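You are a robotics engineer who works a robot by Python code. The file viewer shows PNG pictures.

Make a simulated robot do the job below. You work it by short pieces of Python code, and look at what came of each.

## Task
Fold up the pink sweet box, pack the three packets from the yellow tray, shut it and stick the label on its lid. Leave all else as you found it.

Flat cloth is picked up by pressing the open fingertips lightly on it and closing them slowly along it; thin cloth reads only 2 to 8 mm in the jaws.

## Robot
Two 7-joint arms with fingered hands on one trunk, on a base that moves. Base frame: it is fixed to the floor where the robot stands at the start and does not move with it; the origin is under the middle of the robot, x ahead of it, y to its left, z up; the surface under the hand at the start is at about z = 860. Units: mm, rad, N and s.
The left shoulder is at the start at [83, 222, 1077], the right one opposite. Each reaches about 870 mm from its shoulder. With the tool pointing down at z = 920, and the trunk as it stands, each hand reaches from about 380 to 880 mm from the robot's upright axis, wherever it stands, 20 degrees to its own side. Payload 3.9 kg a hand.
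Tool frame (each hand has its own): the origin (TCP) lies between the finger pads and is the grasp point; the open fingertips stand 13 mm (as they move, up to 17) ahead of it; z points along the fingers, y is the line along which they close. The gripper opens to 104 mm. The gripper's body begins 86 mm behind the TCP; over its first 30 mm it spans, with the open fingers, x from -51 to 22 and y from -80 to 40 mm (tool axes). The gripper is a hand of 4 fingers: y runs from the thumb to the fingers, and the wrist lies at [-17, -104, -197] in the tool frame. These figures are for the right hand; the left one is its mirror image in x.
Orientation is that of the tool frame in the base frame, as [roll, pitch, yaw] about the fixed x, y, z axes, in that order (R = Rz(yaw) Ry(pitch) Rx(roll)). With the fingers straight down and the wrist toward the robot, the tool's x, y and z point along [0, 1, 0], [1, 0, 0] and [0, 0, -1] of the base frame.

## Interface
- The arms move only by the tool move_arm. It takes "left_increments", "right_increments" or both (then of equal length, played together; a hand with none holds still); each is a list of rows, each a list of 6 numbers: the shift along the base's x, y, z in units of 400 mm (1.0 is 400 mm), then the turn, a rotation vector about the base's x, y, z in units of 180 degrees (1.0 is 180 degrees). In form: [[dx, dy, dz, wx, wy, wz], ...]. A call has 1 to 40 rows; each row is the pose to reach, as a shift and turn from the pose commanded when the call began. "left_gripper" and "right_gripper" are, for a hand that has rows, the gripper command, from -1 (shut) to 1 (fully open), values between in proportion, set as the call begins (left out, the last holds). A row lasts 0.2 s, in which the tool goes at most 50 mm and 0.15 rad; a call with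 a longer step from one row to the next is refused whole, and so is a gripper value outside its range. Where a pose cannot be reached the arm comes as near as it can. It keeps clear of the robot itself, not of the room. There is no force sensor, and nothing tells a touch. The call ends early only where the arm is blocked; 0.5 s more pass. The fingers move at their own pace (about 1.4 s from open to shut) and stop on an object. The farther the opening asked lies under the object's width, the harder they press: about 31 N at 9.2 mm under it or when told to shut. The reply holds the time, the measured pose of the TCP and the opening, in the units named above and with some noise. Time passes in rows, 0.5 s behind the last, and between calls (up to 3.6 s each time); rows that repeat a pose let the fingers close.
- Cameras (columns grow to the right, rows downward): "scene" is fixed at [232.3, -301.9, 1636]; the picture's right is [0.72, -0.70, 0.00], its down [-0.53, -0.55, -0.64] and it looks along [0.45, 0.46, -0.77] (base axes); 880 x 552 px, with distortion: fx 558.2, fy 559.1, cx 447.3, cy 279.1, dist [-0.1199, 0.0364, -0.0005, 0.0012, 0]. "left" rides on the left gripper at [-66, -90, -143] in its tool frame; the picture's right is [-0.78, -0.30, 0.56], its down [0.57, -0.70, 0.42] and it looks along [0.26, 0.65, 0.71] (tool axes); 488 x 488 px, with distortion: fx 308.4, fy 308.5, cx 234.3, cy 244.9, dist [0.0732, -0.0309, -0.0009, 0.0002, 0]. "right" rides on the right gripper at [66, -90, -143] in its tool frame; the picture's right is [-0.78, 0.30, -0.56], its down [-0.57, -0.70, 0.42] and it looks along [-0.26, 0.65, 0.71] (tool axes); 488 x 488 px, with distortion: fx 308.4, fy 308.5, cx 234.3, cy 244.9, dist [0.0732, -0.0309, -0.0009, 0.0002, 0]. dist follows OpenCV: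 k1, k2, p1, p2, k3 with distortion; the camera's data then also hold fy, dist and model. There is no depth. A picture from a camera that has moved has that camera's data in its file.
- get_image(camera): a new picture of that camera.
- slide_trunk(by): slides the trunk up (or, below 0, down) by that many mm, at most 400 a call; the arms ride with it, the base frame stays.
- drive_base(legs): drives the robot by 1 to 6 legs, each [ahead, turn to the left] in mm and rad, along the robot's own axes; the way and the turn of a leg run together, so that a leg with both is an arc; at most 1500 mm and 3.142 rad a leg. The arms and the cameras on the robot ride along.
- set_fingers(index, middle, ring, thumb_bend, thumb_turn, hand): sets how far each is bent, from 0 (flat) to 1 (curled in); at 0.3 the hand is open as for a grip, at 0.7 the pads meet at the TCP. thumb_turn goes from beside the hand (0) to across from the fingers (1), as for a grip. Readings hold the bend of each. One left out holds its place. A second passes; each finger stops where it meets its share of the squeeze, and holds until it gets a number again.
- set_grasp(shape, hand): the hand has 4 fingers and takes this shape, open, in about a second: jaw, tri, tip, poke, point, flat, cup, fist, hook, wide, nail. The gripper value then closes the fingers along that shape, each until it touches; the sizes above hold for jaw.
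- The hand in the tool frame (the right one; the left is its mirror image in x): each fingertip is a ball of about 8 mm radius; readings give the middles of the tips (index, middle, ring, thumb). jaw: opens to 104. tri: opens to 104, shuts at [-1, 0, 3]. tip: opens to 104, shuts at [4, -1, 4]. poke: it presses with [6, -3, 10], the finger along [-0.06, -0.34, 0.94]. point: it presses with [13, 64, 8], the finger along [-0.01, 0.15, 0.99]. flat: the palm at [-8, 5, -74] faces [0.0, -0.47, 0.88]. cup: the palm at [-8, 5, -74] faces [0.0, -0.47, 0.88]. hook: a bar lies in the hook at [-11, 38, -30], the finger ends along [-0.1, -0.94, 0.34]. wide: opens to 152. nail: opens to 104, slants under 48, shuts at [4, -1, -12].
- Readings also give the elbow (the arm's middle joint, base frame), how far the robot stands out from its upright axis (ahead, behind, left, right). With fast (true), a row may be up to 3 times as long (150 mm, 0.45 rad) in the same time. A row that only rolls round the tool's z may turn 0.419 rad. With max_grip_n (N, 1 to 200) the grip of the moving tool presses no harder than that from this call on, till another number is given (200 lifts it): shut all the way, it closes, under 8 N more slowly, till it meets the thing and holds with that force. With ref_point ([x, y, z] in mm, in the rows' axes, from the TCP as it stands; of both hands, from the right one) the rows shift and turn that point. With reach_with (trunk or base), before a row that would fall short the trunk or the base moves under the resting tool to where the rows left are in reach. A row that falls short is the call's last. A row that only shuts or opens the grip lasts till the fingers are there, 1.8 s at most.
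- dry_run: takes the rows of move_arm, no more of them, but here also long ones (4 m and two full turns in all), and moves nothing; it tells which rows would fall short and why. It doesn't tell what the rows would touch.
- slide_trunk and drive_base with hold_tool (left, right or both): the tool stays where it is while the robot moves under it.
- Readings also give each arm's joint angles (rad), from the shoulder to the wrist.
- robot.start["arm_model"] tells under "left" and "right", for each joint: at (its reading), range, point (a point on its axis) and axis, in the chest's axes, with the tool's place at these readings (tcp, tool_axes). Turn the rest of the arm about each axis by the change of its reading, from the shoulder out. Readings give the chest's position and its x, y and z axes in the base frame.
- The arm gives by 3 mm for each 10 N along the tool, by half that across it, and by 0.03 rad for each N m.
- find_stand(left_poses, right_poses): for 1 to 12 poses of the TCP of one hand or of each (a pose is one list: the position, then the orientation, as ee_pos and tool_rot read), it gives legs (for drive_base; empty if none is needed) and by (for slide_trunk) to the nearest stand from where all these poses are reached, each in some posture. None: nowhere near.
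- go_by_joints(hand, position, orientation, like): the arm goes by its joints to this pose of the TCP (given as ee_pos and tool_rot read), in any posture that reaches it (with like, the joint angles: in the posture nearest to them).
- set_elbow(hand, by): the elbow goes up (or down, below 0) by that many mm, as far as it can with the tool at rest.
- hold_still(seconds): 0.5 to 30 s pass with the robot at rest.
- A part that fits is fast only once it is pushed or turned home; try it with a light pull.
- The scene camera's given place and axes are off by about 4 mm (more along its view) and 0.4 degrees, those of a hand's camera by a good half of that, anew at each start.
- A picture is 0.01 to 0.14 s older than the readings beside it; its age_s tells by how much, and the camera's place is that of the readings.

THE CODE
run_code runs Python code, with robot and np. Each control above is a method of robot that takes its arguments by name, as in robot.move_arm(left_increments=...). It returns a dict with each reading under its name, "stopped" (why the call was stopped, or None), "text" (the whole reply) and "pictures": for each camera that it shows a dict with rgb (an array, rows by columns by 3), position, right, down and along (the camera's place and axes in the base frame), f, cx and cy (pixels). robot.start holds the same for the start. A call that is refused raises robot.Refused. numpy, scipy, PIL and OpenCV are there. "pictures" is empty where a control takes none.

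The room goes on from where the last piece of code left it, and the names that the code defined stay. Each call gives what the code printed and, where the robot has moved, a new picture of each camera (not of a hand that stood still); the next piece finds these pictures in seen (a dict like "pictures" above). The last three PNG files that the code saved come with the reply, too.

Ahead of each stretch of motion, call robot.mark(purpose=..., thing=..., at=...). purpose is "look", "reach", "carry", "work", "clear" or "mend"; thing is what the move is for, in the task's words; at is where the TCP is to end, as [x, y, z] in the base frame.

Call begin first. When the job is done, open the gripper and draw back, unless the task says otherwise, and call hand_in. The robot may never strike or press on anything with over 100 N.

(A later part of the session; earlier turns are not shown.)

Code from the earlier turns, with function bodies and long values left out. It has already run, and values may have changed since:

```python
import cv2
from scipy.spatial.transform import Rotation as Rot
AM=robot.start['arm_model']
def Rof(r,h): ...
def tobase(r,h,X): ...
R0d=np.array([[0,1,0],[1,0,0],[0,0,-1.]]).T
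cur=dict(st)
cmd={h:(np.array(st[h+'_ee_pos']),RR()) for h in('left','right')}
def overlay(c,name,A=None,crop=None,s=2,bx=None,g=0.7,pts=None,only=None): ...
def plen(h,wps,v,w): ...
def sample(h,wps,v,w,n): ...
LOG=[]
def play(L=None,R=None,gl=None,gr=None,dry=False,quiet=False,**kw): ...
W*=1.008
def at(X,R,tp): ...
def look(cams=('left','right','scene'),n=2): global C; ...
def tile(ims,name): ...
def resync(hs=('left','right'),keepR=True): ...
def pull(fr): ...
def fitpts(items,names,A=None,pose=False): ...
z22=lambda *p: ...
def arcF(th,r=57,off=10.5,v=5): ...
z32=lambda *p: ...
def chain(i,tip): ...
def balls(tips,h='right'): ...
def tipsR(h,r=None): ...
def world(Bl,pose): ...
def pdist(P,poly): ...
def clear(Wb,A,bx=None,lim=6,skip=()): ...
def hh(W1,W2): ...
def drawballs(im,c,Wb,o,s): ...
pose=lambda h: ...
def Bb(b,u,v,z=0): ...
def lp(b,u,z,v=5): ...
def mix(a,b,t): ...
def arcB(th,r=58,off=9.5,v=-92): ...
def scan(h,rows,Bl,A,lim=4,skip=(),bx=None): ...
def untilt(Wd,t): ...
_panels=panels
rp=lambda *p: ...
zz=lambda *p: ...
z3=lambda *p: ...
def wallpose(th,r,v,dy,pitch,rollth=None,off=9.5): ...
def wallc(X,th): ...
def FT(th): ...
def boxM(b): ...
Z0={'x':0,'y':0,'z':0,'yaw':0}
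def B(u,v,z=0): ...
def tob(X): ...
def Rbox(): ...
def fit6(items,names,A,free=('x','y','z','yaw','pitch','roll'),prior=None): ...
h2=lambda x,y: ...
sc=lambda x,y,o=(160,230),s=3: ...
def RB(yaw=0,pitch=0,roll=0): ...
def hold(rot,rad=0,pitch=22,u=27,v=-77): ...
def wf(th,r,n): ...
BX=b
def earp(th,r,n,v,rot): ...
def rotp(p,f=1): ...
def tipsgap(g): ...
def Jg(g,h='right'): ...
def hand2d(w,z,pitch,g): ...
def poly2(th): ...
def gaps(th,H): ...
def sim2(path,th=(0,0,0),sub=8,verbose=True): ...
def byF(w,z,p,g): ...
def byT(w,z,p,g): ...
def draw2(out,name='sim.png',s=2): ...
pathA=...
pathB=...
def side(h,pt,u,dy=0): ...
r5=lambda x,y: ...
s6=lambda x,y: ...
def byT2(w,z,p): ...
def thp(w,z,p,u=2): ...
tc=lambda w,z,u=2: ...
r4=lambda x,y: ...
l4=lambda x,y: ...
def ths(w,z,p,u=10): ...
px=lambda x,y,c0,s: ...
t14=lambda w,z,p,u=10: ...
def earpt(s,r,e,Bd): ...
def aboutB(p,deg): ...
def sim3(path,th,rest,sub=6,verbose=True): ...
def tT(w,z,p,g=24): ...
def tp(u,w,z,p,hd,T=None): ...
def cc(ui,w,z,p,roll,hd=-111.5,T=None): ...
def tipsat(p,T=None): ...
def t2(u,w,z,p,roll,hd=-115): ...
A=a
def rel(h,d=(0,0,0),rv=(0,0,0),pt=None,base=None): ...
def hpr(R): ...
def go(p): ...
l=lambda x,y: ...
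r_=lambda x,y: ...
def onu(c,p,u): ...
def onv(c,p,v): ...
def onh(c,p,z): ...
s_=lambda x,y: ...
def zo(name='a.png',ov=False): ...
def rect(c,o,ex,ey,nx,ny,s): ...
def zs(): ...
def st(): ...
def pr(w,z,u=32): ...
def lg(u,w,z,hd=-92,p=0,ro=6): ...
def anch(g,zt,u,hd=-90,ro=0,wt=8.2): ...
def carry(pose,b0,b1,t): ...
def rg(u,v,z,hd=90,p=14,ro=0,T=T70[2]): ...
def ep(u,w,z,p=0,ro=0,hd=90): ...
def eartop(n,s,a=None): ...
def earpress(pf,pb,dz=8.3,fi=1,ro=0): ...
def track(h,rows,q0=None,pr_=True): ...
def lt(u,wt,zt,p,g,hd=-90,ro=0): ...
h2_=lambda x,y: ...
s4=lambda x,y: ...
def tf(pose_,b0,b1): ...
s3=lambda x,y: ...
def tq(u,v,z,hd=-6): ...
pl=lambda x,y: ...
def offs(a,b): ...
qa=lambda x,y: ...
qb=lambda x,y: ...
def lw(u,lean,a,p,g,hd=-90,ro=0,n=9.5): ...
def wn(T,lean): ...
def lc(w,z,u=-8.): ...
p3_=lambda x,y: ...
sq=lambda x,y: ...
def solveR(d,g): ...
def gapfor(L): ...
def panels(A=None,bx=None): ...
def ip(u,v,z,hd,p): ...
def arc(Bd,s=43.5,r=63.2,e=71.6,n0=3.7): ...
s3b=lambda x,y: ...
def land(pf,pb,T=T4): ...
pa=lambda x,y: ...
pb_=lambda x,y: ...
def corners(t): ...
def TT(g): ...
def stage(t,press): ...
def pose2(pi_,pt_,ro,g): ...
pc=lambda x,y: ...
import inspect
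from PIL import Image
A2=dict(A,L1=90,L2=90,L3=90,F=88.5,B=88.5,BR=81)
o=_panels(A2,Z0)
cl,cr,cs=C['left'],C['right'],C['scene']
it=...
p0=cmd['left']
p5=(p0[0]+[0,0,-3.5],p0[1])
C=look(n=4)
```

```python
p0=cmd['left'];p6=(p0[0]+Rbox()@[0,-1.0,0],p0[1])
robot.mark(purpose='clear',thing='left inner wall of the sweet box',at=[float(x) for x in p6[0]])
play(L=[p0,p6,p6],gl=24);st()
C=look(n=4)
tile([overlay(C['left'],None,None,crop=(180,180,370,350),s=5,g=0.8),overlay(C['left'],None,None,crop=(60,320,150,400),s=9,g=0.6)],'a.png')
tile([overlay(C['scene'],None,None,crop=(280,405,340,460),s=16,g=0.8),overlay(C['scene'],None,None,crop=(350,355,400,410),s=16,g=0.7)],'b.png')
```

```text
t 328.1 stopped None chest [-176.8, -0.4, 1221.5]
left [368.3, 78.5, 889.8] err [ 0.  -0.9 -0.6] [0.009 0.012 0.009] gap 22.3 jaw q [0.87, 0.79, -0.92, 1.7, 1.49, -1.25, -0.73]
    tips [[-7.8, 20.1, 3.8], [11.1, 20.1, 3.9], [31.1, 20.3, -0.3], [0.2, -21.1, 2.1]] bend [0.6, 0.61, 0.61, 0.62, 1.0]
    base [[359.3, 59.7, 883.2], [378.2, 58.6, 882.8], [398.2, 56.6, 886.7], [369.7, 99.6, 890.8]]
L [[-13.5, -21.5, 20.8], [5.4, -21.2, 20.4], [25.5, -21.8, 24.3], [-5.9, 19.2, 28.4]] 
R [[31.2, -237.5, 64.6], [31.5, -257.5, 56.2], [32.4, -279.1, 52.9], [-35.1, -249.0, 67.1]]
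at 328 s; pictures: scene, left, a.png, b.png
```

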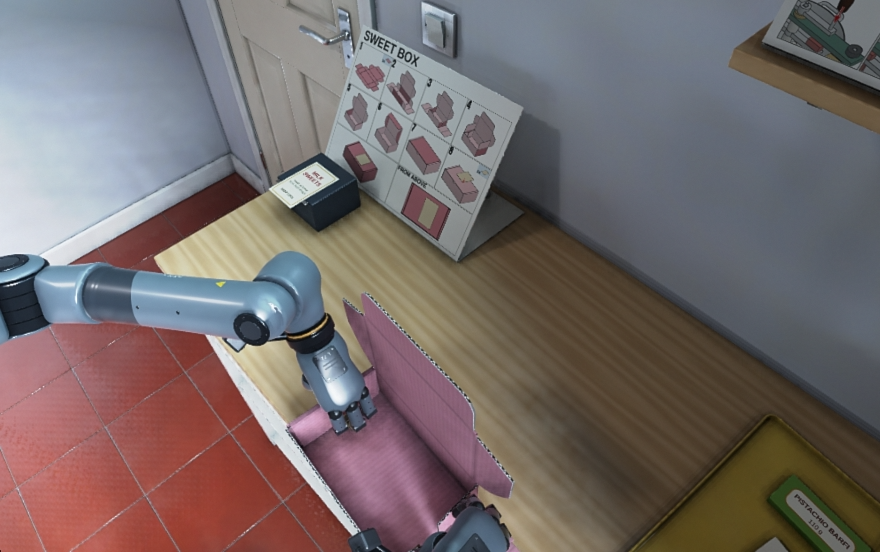

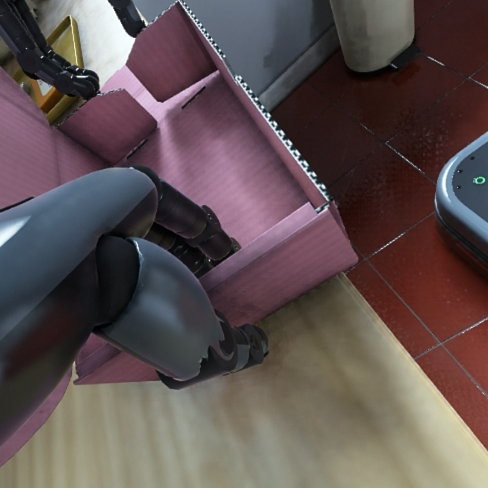

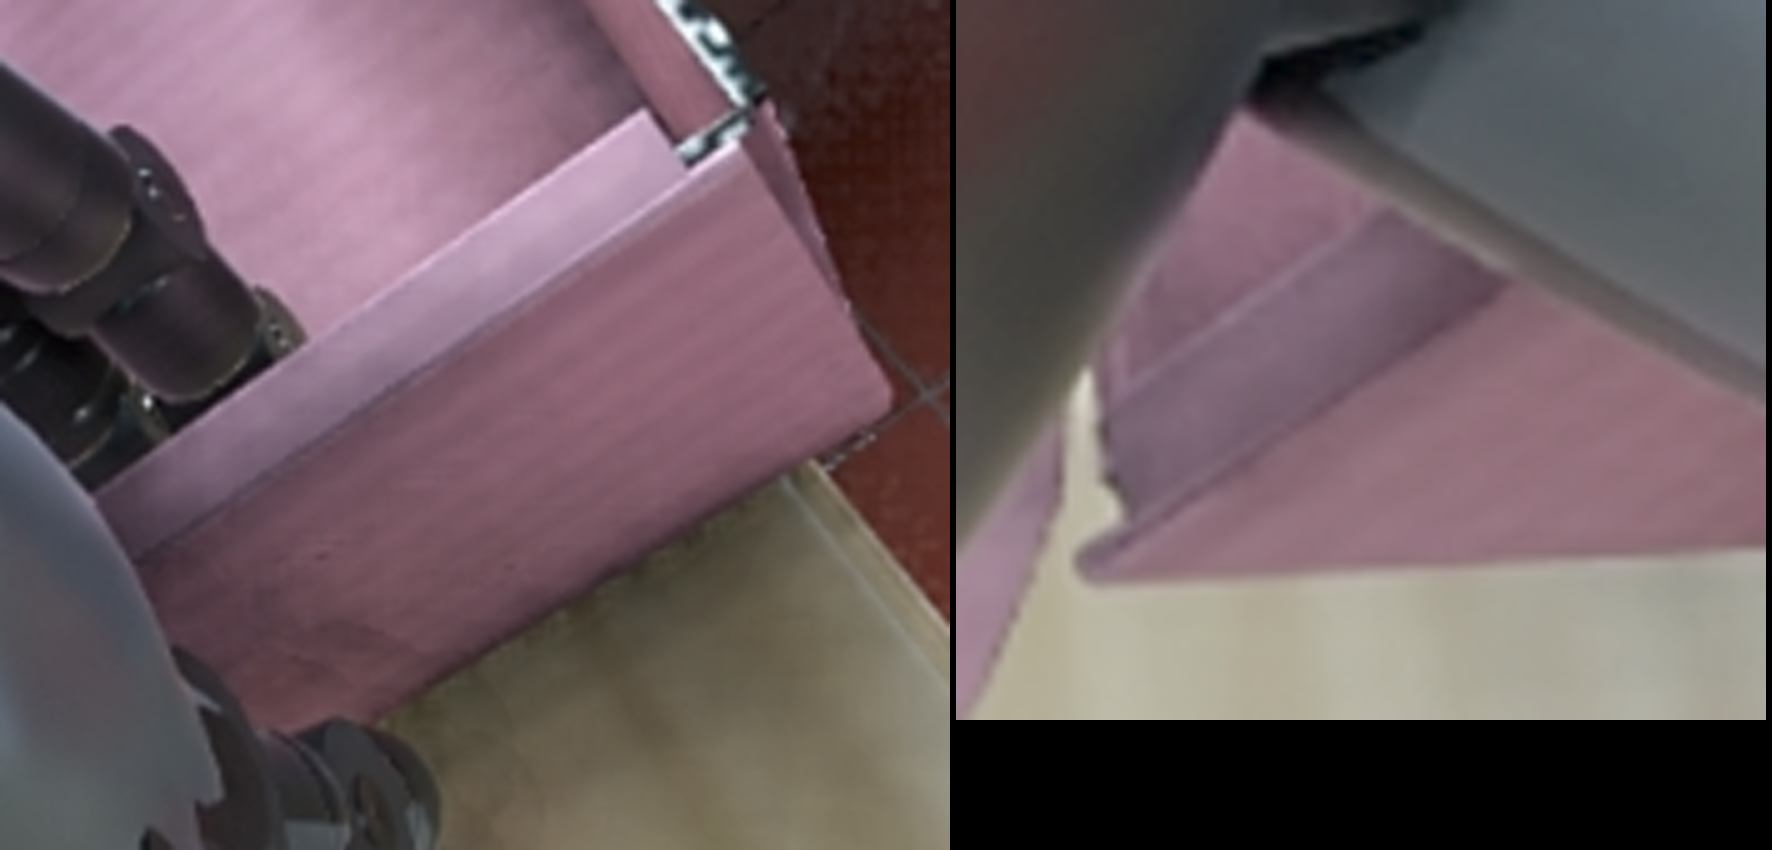

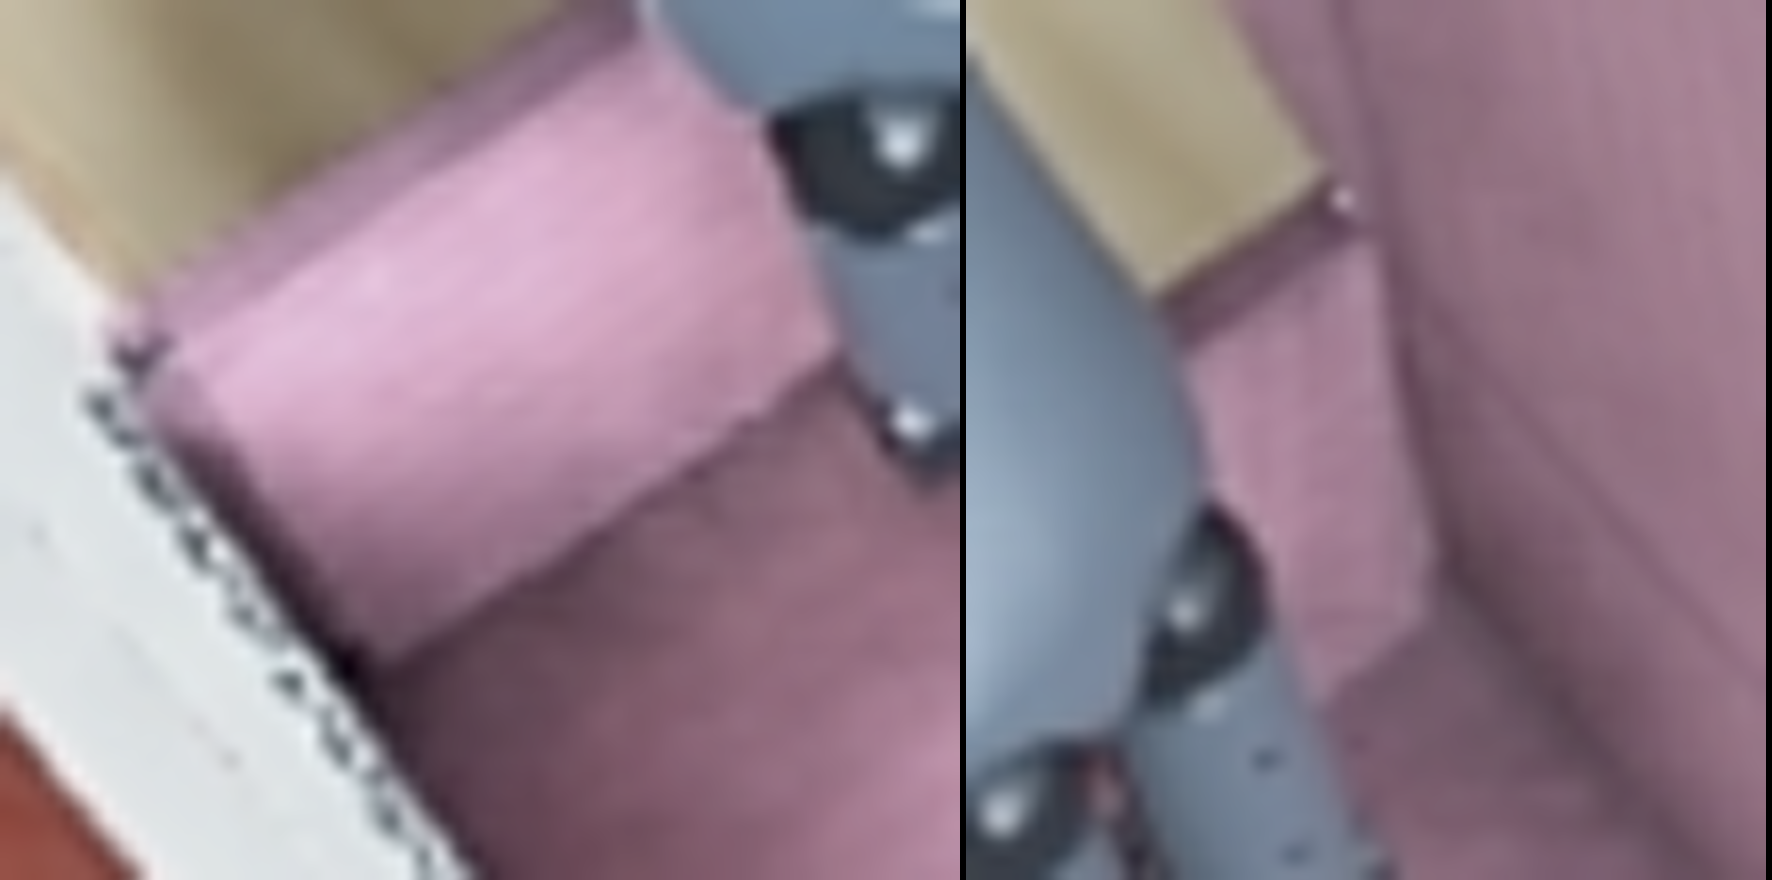

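```python
for i,r in enumerate(LOG):
    for h in ('left','right'):
        if h+'_ee_pos' in r and r[h+'_ee_pos'][2]<862:
            Rm=Rof(r,h);e=Rot.from_matrix(Rm@R0d.T).as_euler('ZXY',degrees=True)
            print(i,r['t'],h,r[h+'_ee_pos'],'hpr',round(e[0]),round(-e[2]),round(e[1]),'gap',r[h+'_finger_gap'],tobase(r,h,r[h+'_fingertips']).round(0).tolist(),np.round(r[h+'_joint angles'],2).tolist())
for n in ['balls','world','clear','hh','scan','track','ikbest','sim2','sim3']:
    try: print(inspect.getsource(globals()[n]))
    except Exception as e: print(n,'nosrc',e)
```

```text
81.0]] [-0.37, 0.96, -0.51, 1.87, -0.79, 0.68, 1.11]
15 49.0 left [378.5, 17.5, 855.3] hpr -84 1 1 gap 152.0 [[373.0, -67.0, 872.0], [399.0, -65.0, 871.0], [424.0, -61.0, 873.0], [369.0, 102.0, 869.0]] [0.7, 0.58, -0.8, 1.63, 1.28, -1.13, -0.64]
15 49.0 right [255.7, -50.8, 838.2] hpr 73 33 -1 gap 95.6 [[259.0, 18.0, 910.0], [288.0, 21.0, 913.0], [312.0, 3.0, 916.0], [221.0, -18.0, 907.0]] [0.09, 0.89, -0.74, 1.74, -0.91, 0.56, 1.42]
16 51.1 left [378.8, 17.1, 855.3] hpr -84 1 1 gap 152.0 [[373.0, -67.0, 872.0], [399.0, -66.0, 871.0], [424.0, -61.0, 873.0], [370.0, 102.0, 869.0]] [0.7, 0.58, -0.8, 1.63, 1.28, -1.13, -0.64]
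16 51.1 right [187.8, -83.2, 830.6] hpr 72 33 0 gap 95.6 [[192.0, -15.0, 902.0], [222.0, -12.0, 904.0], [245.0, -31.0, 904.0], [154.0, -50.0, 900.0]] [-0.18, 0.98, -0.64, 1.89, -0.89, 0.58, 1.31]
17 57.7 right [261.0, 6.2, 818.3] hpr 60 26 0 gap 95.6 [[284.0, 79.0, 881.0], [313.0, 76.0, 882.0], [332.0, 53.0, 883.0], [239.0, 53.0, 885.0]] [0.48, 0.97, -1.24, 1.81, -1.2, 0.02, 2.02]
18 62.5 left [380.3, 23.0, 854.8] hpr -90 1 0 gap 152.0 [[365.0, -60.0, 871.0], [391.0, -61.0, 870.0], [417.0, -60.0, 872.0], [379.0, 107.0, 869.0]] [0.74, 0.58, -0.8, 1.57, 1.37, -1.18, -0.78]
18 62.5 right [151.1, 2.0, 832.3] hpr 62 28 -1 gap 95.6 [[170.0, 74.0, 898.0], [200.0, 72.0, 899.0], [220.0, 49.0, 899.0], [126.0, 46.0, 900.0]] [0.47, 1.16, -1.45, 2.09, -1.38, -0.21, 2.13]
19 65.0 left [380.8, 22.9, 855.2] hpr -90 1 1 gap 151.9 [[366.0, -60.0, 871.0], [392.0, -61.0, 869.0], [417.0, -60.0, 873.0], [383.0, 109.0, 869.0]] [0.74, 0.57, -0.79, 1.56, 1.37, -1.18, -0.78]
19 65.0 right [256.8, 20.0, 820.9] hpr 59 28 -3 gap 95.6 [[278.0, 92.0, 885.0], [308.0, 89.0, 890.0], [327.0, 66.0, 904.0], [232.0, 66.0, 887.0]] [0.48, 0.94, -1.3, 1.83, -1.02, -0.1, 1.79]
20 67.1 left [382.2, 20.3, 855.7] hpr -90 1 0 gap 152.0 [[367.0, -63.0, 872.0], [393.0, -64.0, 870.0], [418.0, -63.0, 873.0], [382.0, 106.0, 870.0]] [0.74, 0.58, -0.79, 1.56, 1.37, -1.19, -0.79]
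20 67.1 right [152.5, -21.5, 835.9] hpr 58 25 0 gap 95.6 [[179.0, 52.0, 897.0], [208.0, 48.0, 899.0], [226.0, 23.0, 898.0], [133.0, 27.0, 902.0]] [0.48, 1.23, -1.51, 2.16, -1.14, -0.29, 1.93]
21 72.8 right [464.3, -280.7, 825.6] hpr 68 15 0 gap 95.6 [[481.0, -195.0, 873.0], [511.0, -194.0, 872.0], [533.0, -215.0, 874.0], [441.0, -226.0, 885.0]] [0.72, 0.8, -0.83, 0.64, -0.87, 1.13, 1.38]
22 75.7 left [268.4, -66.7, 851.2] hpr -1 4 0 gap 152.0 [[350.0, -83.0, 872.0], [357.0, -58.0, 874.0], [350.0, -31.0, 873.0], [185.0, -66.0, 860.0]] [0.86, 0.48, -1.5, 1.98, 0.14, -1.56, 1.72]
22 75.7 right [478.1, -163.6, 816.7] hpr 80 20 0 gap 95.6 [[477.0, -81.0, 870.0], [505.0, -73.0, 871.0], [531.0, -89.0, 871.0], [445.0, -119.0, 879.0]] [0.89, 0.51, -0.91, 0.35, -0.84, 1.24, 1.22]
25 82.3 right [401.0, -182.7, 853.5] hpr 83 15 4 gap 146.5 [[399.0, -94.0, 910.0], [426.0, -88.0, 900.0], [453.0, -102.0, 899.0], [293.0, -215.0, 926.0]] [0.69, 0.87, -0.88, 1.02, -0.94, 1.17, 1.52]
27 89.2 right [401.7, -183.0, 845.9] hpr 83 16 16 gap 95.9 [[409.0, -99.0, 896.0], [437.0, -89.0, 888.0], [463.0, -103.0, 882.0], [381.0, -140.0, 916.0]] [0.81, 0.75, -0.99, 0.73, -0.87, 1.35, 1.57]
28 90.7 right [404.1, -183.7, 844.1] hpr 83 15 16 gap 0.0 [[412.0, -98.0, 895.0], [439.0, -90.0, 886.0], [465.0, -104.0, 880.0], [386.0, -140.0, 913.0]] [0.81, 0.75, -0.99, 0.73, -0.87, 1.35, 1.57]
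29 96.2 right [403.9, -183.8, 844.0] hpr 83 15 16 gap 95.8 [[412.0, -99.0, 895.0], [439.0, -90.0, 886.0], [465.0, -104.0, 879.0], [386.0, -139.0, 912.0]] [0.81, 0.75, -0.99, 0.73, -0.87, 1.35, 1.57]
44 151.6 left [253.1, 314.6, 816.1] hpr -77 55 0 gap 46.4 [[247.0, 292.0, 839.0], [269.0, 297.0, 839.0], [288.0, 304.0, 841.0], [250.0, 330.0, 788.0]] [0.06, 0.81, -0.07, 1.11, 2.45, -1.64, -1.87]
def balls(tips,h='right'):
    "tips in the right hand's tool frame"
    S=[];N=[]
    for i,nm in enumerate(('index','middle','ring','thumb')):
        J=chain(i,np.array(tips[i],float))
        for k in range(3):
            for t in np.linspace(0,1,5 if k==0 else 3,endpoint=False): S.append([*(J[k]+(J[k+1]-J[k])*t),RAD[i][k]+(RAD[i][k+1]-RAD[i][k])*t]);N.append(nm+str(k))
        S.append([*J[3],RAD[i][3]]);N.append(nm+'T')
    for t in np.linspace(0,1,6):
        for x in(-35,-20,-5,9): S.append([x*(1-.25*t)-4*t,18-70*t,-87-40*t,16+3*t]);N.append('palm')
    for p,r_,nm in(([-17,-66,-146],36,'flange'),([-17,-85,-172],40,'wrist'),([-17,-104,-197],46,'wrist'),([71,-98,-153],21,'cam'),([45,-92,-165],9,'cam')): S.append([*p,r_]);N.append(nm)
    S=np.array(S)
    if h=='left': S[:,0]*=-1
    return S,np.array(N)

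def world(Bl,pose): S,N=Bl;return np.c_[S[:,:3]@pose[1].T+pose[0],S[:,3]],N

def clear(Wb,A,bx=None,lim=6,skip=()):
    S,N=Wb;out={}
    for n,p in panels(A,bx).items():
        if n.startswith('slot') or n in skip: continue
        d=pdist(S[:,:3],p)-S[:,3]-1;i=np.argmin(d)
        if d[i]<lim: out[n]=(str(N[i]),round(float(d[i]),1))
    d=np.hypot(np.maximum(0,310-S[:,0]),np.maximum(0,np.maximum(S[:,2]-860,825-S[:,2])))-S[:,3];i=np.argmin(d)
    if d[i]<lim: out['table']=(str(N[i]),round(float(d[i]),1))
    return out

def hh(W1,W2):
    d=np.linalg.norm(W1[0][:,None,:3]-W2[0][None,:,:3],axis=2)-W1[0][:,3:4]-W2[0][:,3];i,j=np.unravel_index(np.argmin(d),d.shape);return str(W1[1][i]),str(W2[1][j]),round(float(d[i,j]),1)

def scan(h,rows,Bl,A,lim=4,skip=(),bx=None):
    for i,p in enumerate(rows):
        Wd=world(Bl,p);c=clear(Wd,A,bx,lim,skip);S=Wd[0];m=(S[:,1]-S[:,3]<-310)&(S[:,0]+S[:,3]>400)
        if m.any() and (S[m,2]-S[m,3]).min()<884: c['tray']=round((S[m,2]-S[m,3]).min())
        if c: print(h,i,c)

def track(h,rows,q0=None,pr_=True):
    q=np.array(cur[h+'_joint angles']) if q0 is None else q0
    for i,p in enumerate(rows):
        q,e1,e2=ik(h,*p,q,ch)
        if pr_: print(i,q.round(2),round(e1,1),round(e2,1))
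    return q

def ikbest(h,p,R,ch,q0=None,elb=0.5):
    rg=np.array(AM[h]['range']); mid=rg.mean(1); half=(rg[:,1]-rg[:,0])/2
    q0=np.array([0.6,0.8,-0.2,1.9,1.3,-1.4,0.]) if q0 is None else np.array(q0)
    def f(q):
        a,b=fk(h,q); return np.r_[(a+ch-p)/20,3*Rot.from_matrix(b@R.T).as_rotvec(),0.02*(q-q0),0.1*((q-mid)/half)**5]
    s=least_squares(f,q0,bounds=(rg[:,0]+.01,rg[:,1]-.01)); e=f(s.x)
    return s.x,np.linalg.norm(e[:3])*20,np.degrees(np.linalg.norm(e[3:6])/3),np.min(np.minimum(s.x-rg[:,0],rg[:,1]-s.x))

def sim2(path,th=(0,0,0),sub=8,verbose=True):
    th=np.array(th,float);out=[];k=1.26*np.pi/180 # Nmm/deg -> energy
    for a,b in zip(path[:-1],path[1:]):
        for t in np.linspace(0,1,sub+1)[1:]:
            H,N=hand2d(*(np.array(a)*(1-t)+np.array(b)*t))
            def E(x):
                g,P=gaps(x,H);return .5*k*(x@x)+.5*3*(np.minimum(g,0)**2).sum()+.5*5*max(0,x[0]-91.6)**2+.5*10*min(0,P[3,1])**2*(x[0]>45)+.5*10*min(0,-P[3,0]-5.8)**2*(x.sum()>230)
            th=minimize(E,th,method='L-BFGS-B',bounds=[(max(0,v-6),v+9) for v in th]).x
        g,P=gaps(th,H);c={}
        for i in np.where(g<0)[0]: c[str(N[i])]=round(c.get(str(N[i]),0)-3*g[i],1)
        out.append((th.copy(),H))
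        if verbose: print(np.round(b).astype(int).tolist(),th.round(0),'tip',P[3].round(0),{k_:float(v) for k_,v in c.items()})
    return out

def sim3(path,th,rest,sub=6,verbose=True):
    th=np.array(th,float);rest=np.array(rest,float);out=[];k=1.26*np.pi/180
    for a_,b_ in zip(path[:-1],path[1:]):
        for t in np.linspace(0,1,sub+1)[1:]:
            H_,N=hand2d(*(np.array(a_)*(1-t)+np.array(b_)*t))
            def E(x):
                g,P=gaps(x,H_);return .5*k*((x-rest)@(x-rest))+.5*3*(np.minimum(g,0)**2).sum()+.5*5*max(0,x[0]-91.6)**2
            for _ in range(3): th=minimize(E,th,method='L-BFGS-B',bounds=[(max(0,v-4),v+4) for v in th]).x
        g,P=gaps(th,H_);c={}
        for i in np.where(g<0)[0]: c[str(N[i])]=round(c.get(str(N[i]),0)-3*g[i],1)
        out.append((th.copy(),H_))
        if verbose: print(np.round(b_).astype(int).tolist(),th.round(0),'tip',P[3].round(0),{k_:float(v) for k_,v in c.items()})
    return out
at 328 s; pictures: none, as the robot has not moved
```

```python
C=look(n=3)
A.update(F=85,B=85,L1=90,L2=90,L3=90,BR=86,FR=70,FL=88,BL=88)
tile([overlay(C['left'],None,A,s=2),overlay(C['right'],None,A,s=2)],'a.png')
overlay(C['scene'],'b.png',A,crop=(180,270,620,552),s=4)
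```

```text
at 328 s; pictures: a.png, b.png
```

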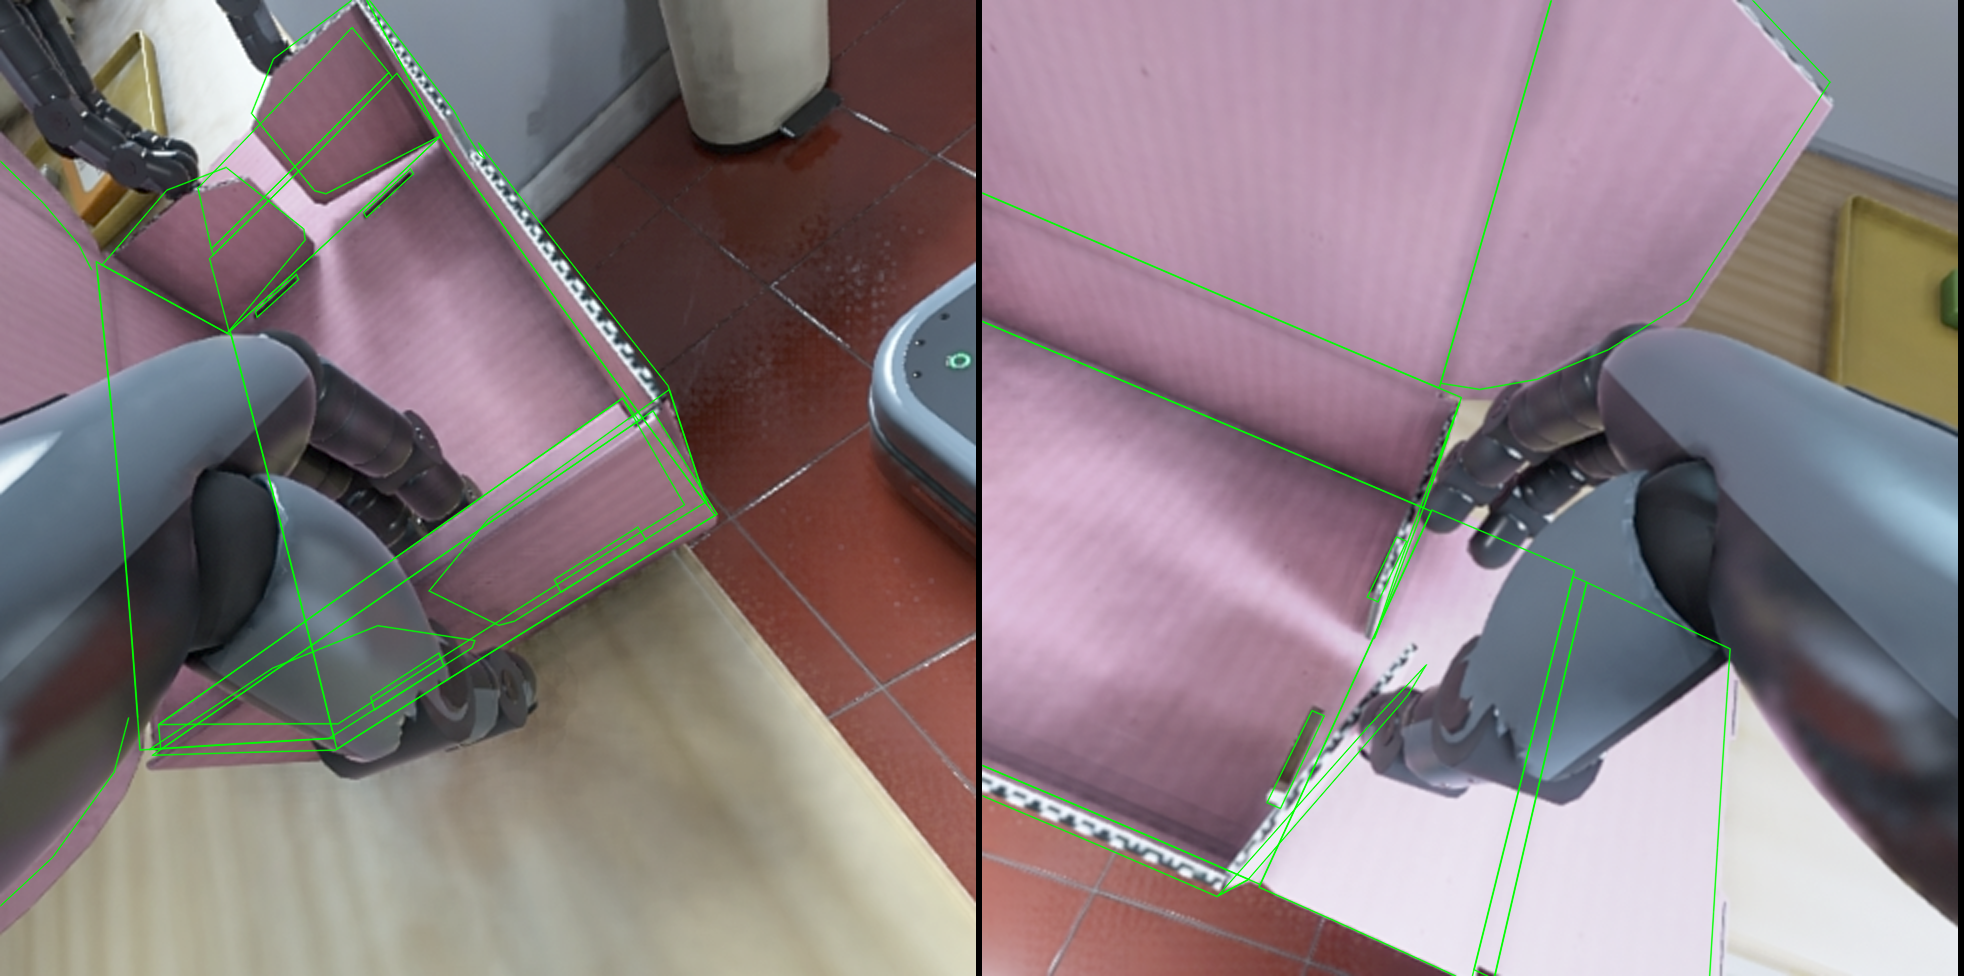

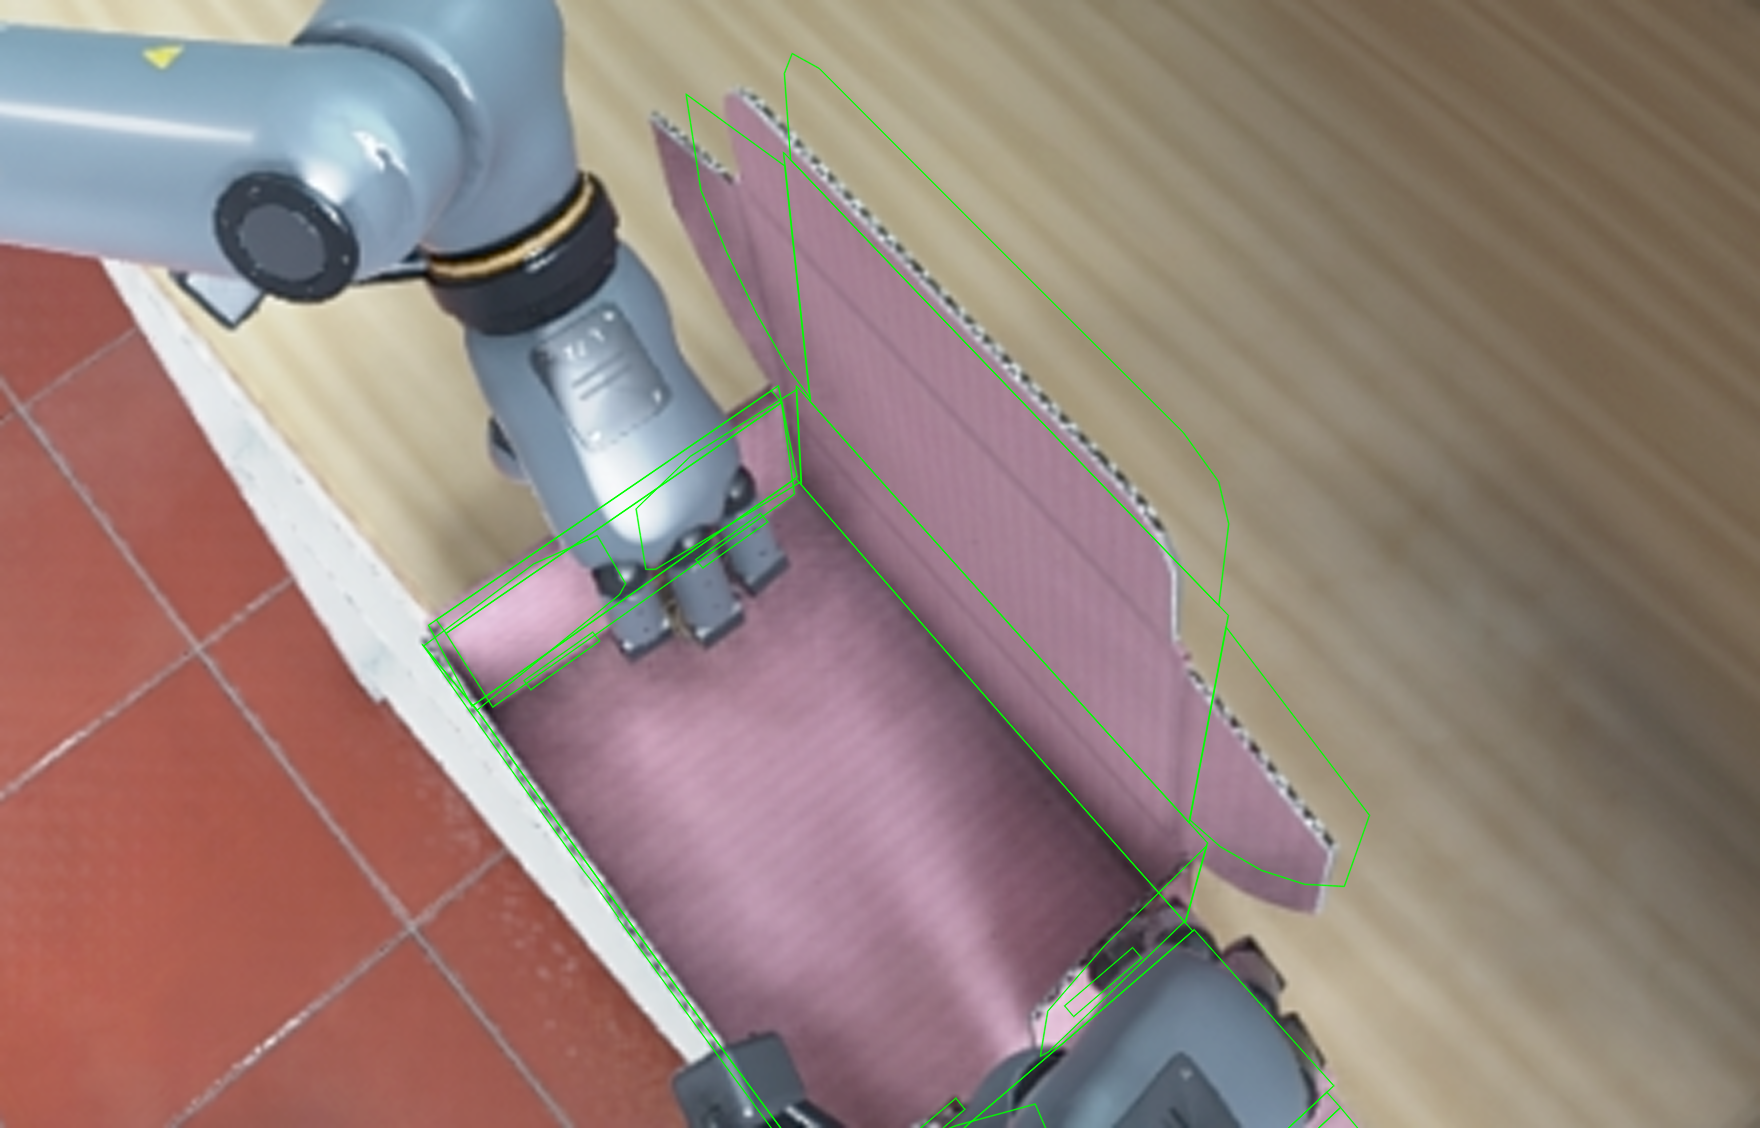

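```python
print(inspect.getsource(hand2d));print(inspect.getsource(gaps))
out=sim2(pathA+pathB)
import matplotlib; matplotlib.use('Agg'); import matplotlib.pyplot as plt
def draw2(ax,th,H_,col='r'):
    g,P=gaps(np.array(th,float),H_);ax.plot(P[:,0],P[:,1],col,lw=2)
    for s in H_: ax.add_patch(plt.Circle((s[0],s[1]),s[2],fill=False,lw=.4))
    ax.set_aspect('equal');ax.plot([-230,150],[0,0],'k');ax.plot([-3.8,-3.8],[0,68],'g');ax.set_xlim(-120,260);ax.set_ylim(-100,200)
fig,axs=plt.subplots(3,6,figsize=(19,9))
for ax,(th,H_) in zip(axs.flat,out): draw2(ax,th,H_)
plt.tight_layout();plt.savefig('a.png',dpi=100)
```

```text
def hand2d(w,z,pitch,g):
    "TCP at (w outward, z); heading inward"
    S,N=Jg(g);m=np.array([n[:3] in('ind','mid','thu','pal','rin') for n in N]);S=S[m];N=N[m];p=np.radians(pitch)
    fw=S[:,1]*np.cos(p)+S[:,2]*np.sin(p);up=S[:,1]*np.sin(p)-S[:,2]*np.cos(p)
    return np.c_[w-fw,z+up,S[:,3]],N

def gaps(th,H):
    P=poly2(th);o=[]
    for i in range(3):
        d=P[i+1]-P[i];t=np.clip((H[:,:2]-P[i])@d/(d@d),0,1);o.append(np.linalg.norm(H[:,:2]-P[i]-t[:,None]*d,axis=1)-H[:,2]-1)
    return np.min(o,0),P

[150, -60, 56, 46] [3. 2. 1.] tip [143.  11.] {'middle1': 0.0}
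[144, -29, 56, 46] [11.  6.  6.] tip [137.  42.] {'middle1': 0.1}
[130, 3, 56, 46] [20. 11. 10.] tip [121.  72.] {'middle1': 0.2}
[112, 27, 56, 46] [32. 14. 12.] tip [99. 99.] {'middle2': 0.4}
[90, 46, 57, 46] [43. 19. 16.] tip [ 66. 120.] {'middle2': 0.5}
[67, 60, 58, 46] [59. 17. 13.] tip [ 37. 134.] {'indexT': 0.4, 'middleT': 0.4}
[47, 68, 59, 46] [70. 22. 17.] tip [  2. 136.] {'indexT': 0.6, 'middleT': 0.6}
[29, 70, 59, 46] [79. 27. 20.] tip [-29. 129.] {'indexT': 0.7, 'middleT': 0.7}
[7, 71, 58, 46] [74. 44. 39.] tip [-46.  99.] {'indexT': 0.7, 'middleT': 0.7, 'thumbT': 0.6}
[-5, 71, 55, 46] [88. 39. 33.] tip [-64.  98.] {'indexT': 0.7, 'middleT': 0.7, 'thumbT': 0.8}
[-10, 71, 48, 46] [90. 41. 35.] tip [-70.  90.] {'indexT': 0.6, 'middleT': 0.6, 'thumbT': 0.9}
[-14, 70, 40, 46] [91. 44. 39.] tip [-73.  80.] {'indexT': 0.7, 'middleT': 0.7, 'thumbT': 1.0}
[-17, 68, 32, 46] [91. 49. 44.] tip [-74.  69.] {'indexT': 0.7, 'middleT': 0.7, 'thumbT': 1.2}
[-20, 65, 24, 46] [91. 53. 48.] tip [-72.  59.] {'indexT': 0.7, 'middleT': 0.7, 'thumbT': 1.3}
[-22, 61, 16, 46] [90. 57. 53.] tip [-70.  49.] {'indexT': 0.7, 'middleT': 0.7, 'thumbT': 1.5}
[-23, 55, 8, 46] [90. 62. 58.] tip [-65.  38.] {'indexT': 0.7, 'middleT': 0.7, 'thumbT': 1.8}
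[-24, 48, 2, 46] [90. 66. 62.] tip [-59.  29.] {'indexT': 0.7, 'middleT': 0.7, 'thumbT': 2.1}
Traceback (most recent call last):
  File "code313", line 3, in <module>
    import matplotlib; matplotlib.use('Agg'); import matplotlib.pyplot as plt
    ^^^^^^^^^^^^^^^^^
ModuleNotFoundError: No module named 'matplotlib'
at 328 s; pictures: none, as the robot has not moved
```

```python
def canv(s=1.3,w0=-160,w1=270,z0=-100,z1=230):
    im=np.full((int((z1-z0)*s),int((w1-w0)*s),3),255,np.uint8);f=lambda w,z:(int((w-w0)*s),int((z1-z)*s))
    cv2.line(im,f(-230,0),f(0,0),(0,0,0),1);cv2.line(im,f(-3.8,0),f(-3.8,68),(0,160,0),1);return im,f,s
def draw2(th,Hs):
    im,f,s=canv();P=poly2(np.array(th,float))
    for i in range(3): cv2.line(im,f(*P[i]),f(*P[i+1]),(255,0,0),2,cv2.LINE_AA)
    for H_,col in zip(Hs,[(0,0,200),(120,120,0)]):
        for q in H_: cv2.circle(im,f(q[0],q[1]),int(q[2]*s),col,1,cv2.LINE_AA)
    return im
def side2(Wd,sg=-1):
    S=Wd[0];b=tob(S[:,:3]);return np.c_[sg*b[:,1]-W,b[:,2],S[:,3]]
def lear(w,zt=9,p=17.5,g=104,u=0):
    "left: middle ball at w outside the right hinge, thumb ball at height zt"
    T=tipsgap(g)*[-1,1,1];Rr=RB(-90,p);dz=(Rr@(T[1]-T[3]))[2];return at(B(u,-(W+w),zt+dz),Rr,T[1])
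pe=lear(7);WL_=world(Jg(104,'left'),pe)
print(tob(pe[0]),tob(tipsgap(104)*[-1,1,1]@pe[1].T+pe[0]).round(1))
ims=[draw2(out[i][0],[out[i][1],side2(WL_)]) for i in (0,2,3,4,5,6)]
Image.fromarray(np.vstack([np.hstack(ims[:3]),np.hstack(ims[3:])])).save('a.png')
```

```text
[[-11.  -64.6  28. ]] [[ -23.  -122.4   42.6]
 [   0.  -122.4   42.6]
 [  24.  -121.2   46.4]
 [ -11.    -7.7    9. ]]
at 328 s; pictures: a.png
```

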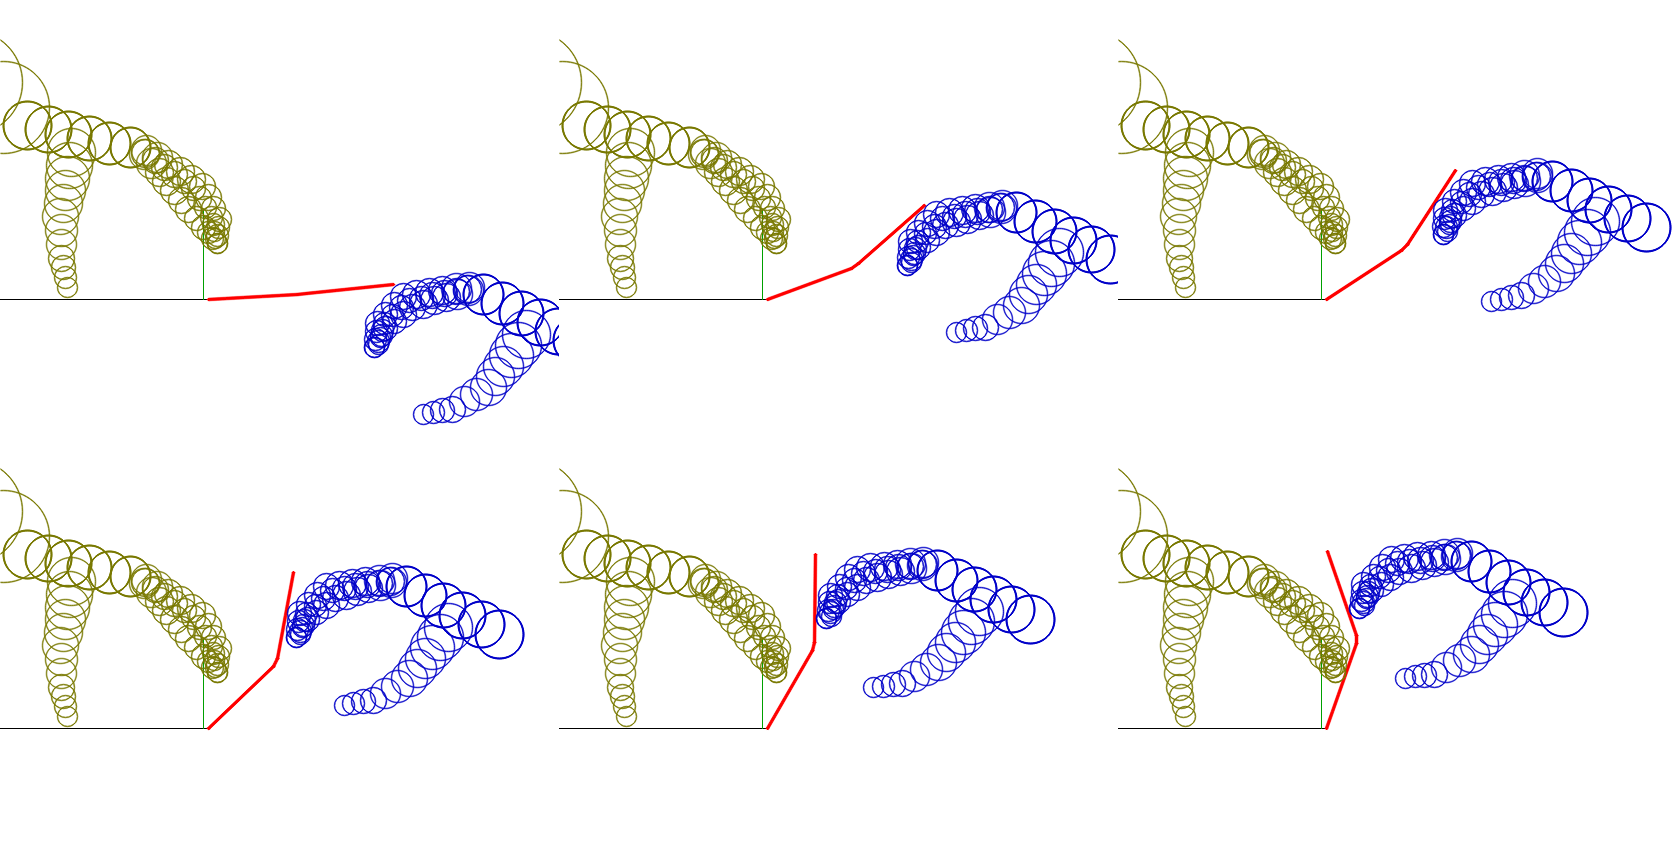

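```python
A.update(F=87,B=89,FR=72,BR=88,R1=0,R2=0,R3=0)
def uring(pt,dy,x=293):
    p=side('right',pt,0,dy);T=tipsgap(46)[2];X=p[1]@T+p[0];return (x-X[0])/np.cos(np.radians(BX['yaw']))
print([round(uring(pathA[i],12)) for i in range(4)])
r0=cmd['right'];r1=(r0[0]+[0,-14,22],r0[1])
r2=(B(-25,-(W+85),120),RB(30,18,10));r3=(B(-55,-(W+150),90),RB(60,38,0));r4=side('right',(188,30,54,46),-76,12)
wps=[r1,r2,r3,r4]
n=int(np.ceil(plen('right',wps,40,.13)[2][-1]));rows=sample('right',wps,40,.13,n);print(n)
scan('right',rows,Jg(48),A,lim=8)
ch=np.array(cur['chest position'])
track('right',rows);play(R=rows,dry=True)
```

```text
[-89, -91, -91, -92]
14
0 [ 0.45  1.38 -0.76  2.26  0.84 -0.83  1.29] 0.0 0.0
1 [ 0.39  1.46 -0.74  2.29  0.8  -0.71  1.22] 0.0 0.0
2 [ 0.33  1.55 -0.71  2.31  0.75 -0.58  1.17] 0.0 0.0
3 [ 0.25  1.63 -0.68  2.33  0.68 -0.43  1.14] 0.0 0.0
4 [ 0.13  1.7  -0.61  2.32  0.58 -0.28  1.14] 0.0 0.0
5 [-0.08  1.72 -0.45  2.28  0.47 -0.12  1.12] 0.0 0.0
6 [-0.24  1.7  -0.34  2.21  0.42  0.06  1.04] 0.0 0.0
7 [-0.31  1.69 -0.32  2.14  0.38  0.25  0.96] 0.0 0.0
8 [-0.31  1.67 -0.36  2.06  0.34  0.43  0.89] 0.0 0.0
9 [-0.27  1.64 -0.43  1.96  0.27  0.61  0.85] 0.0 0.0
10 [-0.19  1.57 -0.53  1.83  0.19  0.79  0.83] 0.0 0.0
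11 [-0.08  1.47 -0.64  1.66  0.11  1.    0.84] 0.0 0.0
12 [ 0.02  1.36 -0.73  1.46  0.05  1.21  0.84] 0.0 0.0
13 [ 0.12  1.24 -0.81  1.25  0.    1.43  0.82] 0.0 0.0
every row is in reach
at 328 s; pictures: scene
```

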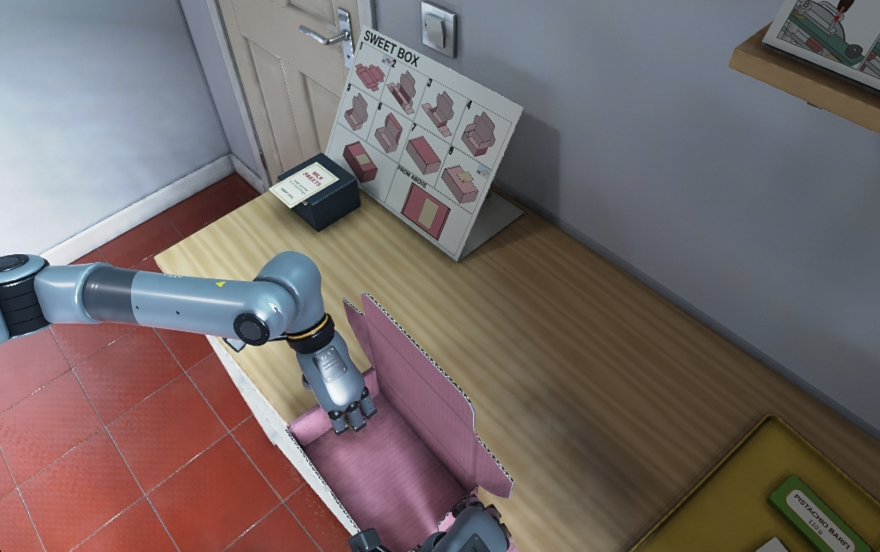

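```python
print(np.round(AM['right']['range'],2).tolist())
us=[-89,-90,-90,-84,-66,-44,-24,-10,-5,-5,-5];dys=[12,12,12,12,10,7,4,2,0,0,0]
PA=[side('right',p,u,d) for p,u,d in zip(pathA,us,dys)];PB=[side('right',p,-5,0) for p in pathB]
fin=[side('right',(-18,32,-8,44),-5),side('right',(-3,30,-8,6),-5)]
r4=side('right',(188,30,54,46),-86,12)
allp=[r1,r2,r3,r4]+PA+PB+fin
play(R=allp,dry=True)
track('right',allp)
for i,p in enumerate(PA):
    th=out[max(i-1,0)][0] if i else np.zeros(3)
    a=dict(A,R1=th[0],R2=th[1],R3=th[2],FR=90,BR=90);print(i,p[0].round(0),clear(world(Jg(46),p),a,lim=14))
```

```text
[[-1.15, 2.97], [-0.4, 2.57], [-2.57, 2.57], [0.03, 2.51], [-2.86, 2.86], [-2.01, 2.01], [-3.0, 3.0]]
every row is in reach
0 [ 0.47  1.36 -0.77  2.24  0.85 -0.86  1.31] 0.0 0.0
1 [ 0.02  1.73 -0.52  2.31  0.51 -0.2   1.14] 0.1 0.1
2 [-0.16  1.68 -0.58  1.92  0.34  0.72  0.74] 0.0 0.0
3 [ 0.13  1.3  -0.89  1.3   0.07  1.42  0.76] 0.0 0.1
4 [ 0.21  1.07 -1.    0.99  0.03  1.53  0.68] 0.0 0.0
5 [ 0.2   1.02 -1.01  1.02  0.02  1.47  0.66] 0.0 0.0
6 [ 0.16  1.12 -0.96  1.19  0.03  1.4   0.69] 0.0 0.0
7 [ 0.14  1.19 -0.91  1.34  0.05  1.32  0.72] 0.0 0.0
8 [ 0.21  1.2  -0.91  1.37  0.03  1.29  0.79] 0.0 0.0
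9 [ 0.31  1.15 -0.94  1.33  0.    1.3   0.86] 0.0 0.0
10 [ 0.41  1.09 -0.97  1.27 -0.02  1.33  0.91] 0.0 0.0
11 [ 0.48  1.03 -1.    1.21 -0.03  1.35  0.94] 0.0 0.0
12 [ 0.53  0.99 -1.02  1.18 -0.05  1.35  0.96] 0.0 0.0
13 [ 0.53  0.99 -1.02  1.23 -0.06  1.29  0.97] 0.0 0.0
14 [ 0.55  1.   -1.03  1.28 -0.1   1.22  1.  ] 0.0 0.0
15 [ 0.59  1.06 -1.06  1.35 -0.17  1.12  1.06] 0.0 0.0
16 [ 0.65  1.11 -1.1   1.42 -0.26  1.02  1.15] 0.0 0.0
17 [ 0.72  1.16 -1.16  1.47 -0.36  0.94  1.26] 0.0 0.0
18 [ 0.82  1.18 -1.23  1.51 -0.48  0.88  1.39] 0.0 0.0
19 [ 0.93  1.19 -1.31  1.53 -0.62  0.84  1.54] 0.0 0.0
20 [ 1.04  1.18 -1.4   1.53 -0.76  0.82  1.7 ] 0.0 0.0
21 [ 1.13  1.16 -1.47  1.53 -0.87  0.83  1.82] 0.0 0.0
22 [ 1.24  1.1  -1.57  1.5  -1.03  0.85  1.99] 0.0 0.0
23 [ 1.22  1.13 -1.57  1.51 -1.02  0.86  1.96] 0.0 0.0
0 [ 257. -326.  816.] {'R3': ('middle2', 13.3), 'table': ('ring2', 9.3)}
1 [ 258. -293.  802.] {'R3': ('middle1', 6.2), 'table': ('ringT', 8.2)}
2 [ 258. -287.  833.] {'R3': ('middle1', 6.0), 'table': ('ringT', 7.8)}
3 [ 265. -274.  865.] {'R3': ('middle1', 2.7)}
4 [ 284. -257.  889.] {'R3': ('middle2', 1.7)}
5 [ 308. -236.  909.] {'R2': ('indexT', 12.5), 'R3': ('indexT', 1.2), 'table': ('thumbT', 12.2)}
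6 [ 330. -215.  922.] {'R2': ('indexT', 11.0), 'R3': ('indexT', -0.7)}
7 [ 345. -196.  930.] {'R2': ('indexT', 11.5), 'R3': ('indexT', -0.5)}
8 [ 351. -178.  932.] {'R2': ('indexT', 11.0), 'R3': ('indexT', -0.2)}
9 [ 353. -157.  933.] {'R1': ('thumbT', -0.2), 'R3': ('indexT', -0.2)}
10 [ 354. -145.  934.] {'FR': ('thumbT', 5.5), 'BR': ('thumbT', 8.2), 'R1': ('thumbT', -0.3), 'R3': ('middleT', -0.2)}
at 328 s; pictures: scene
```

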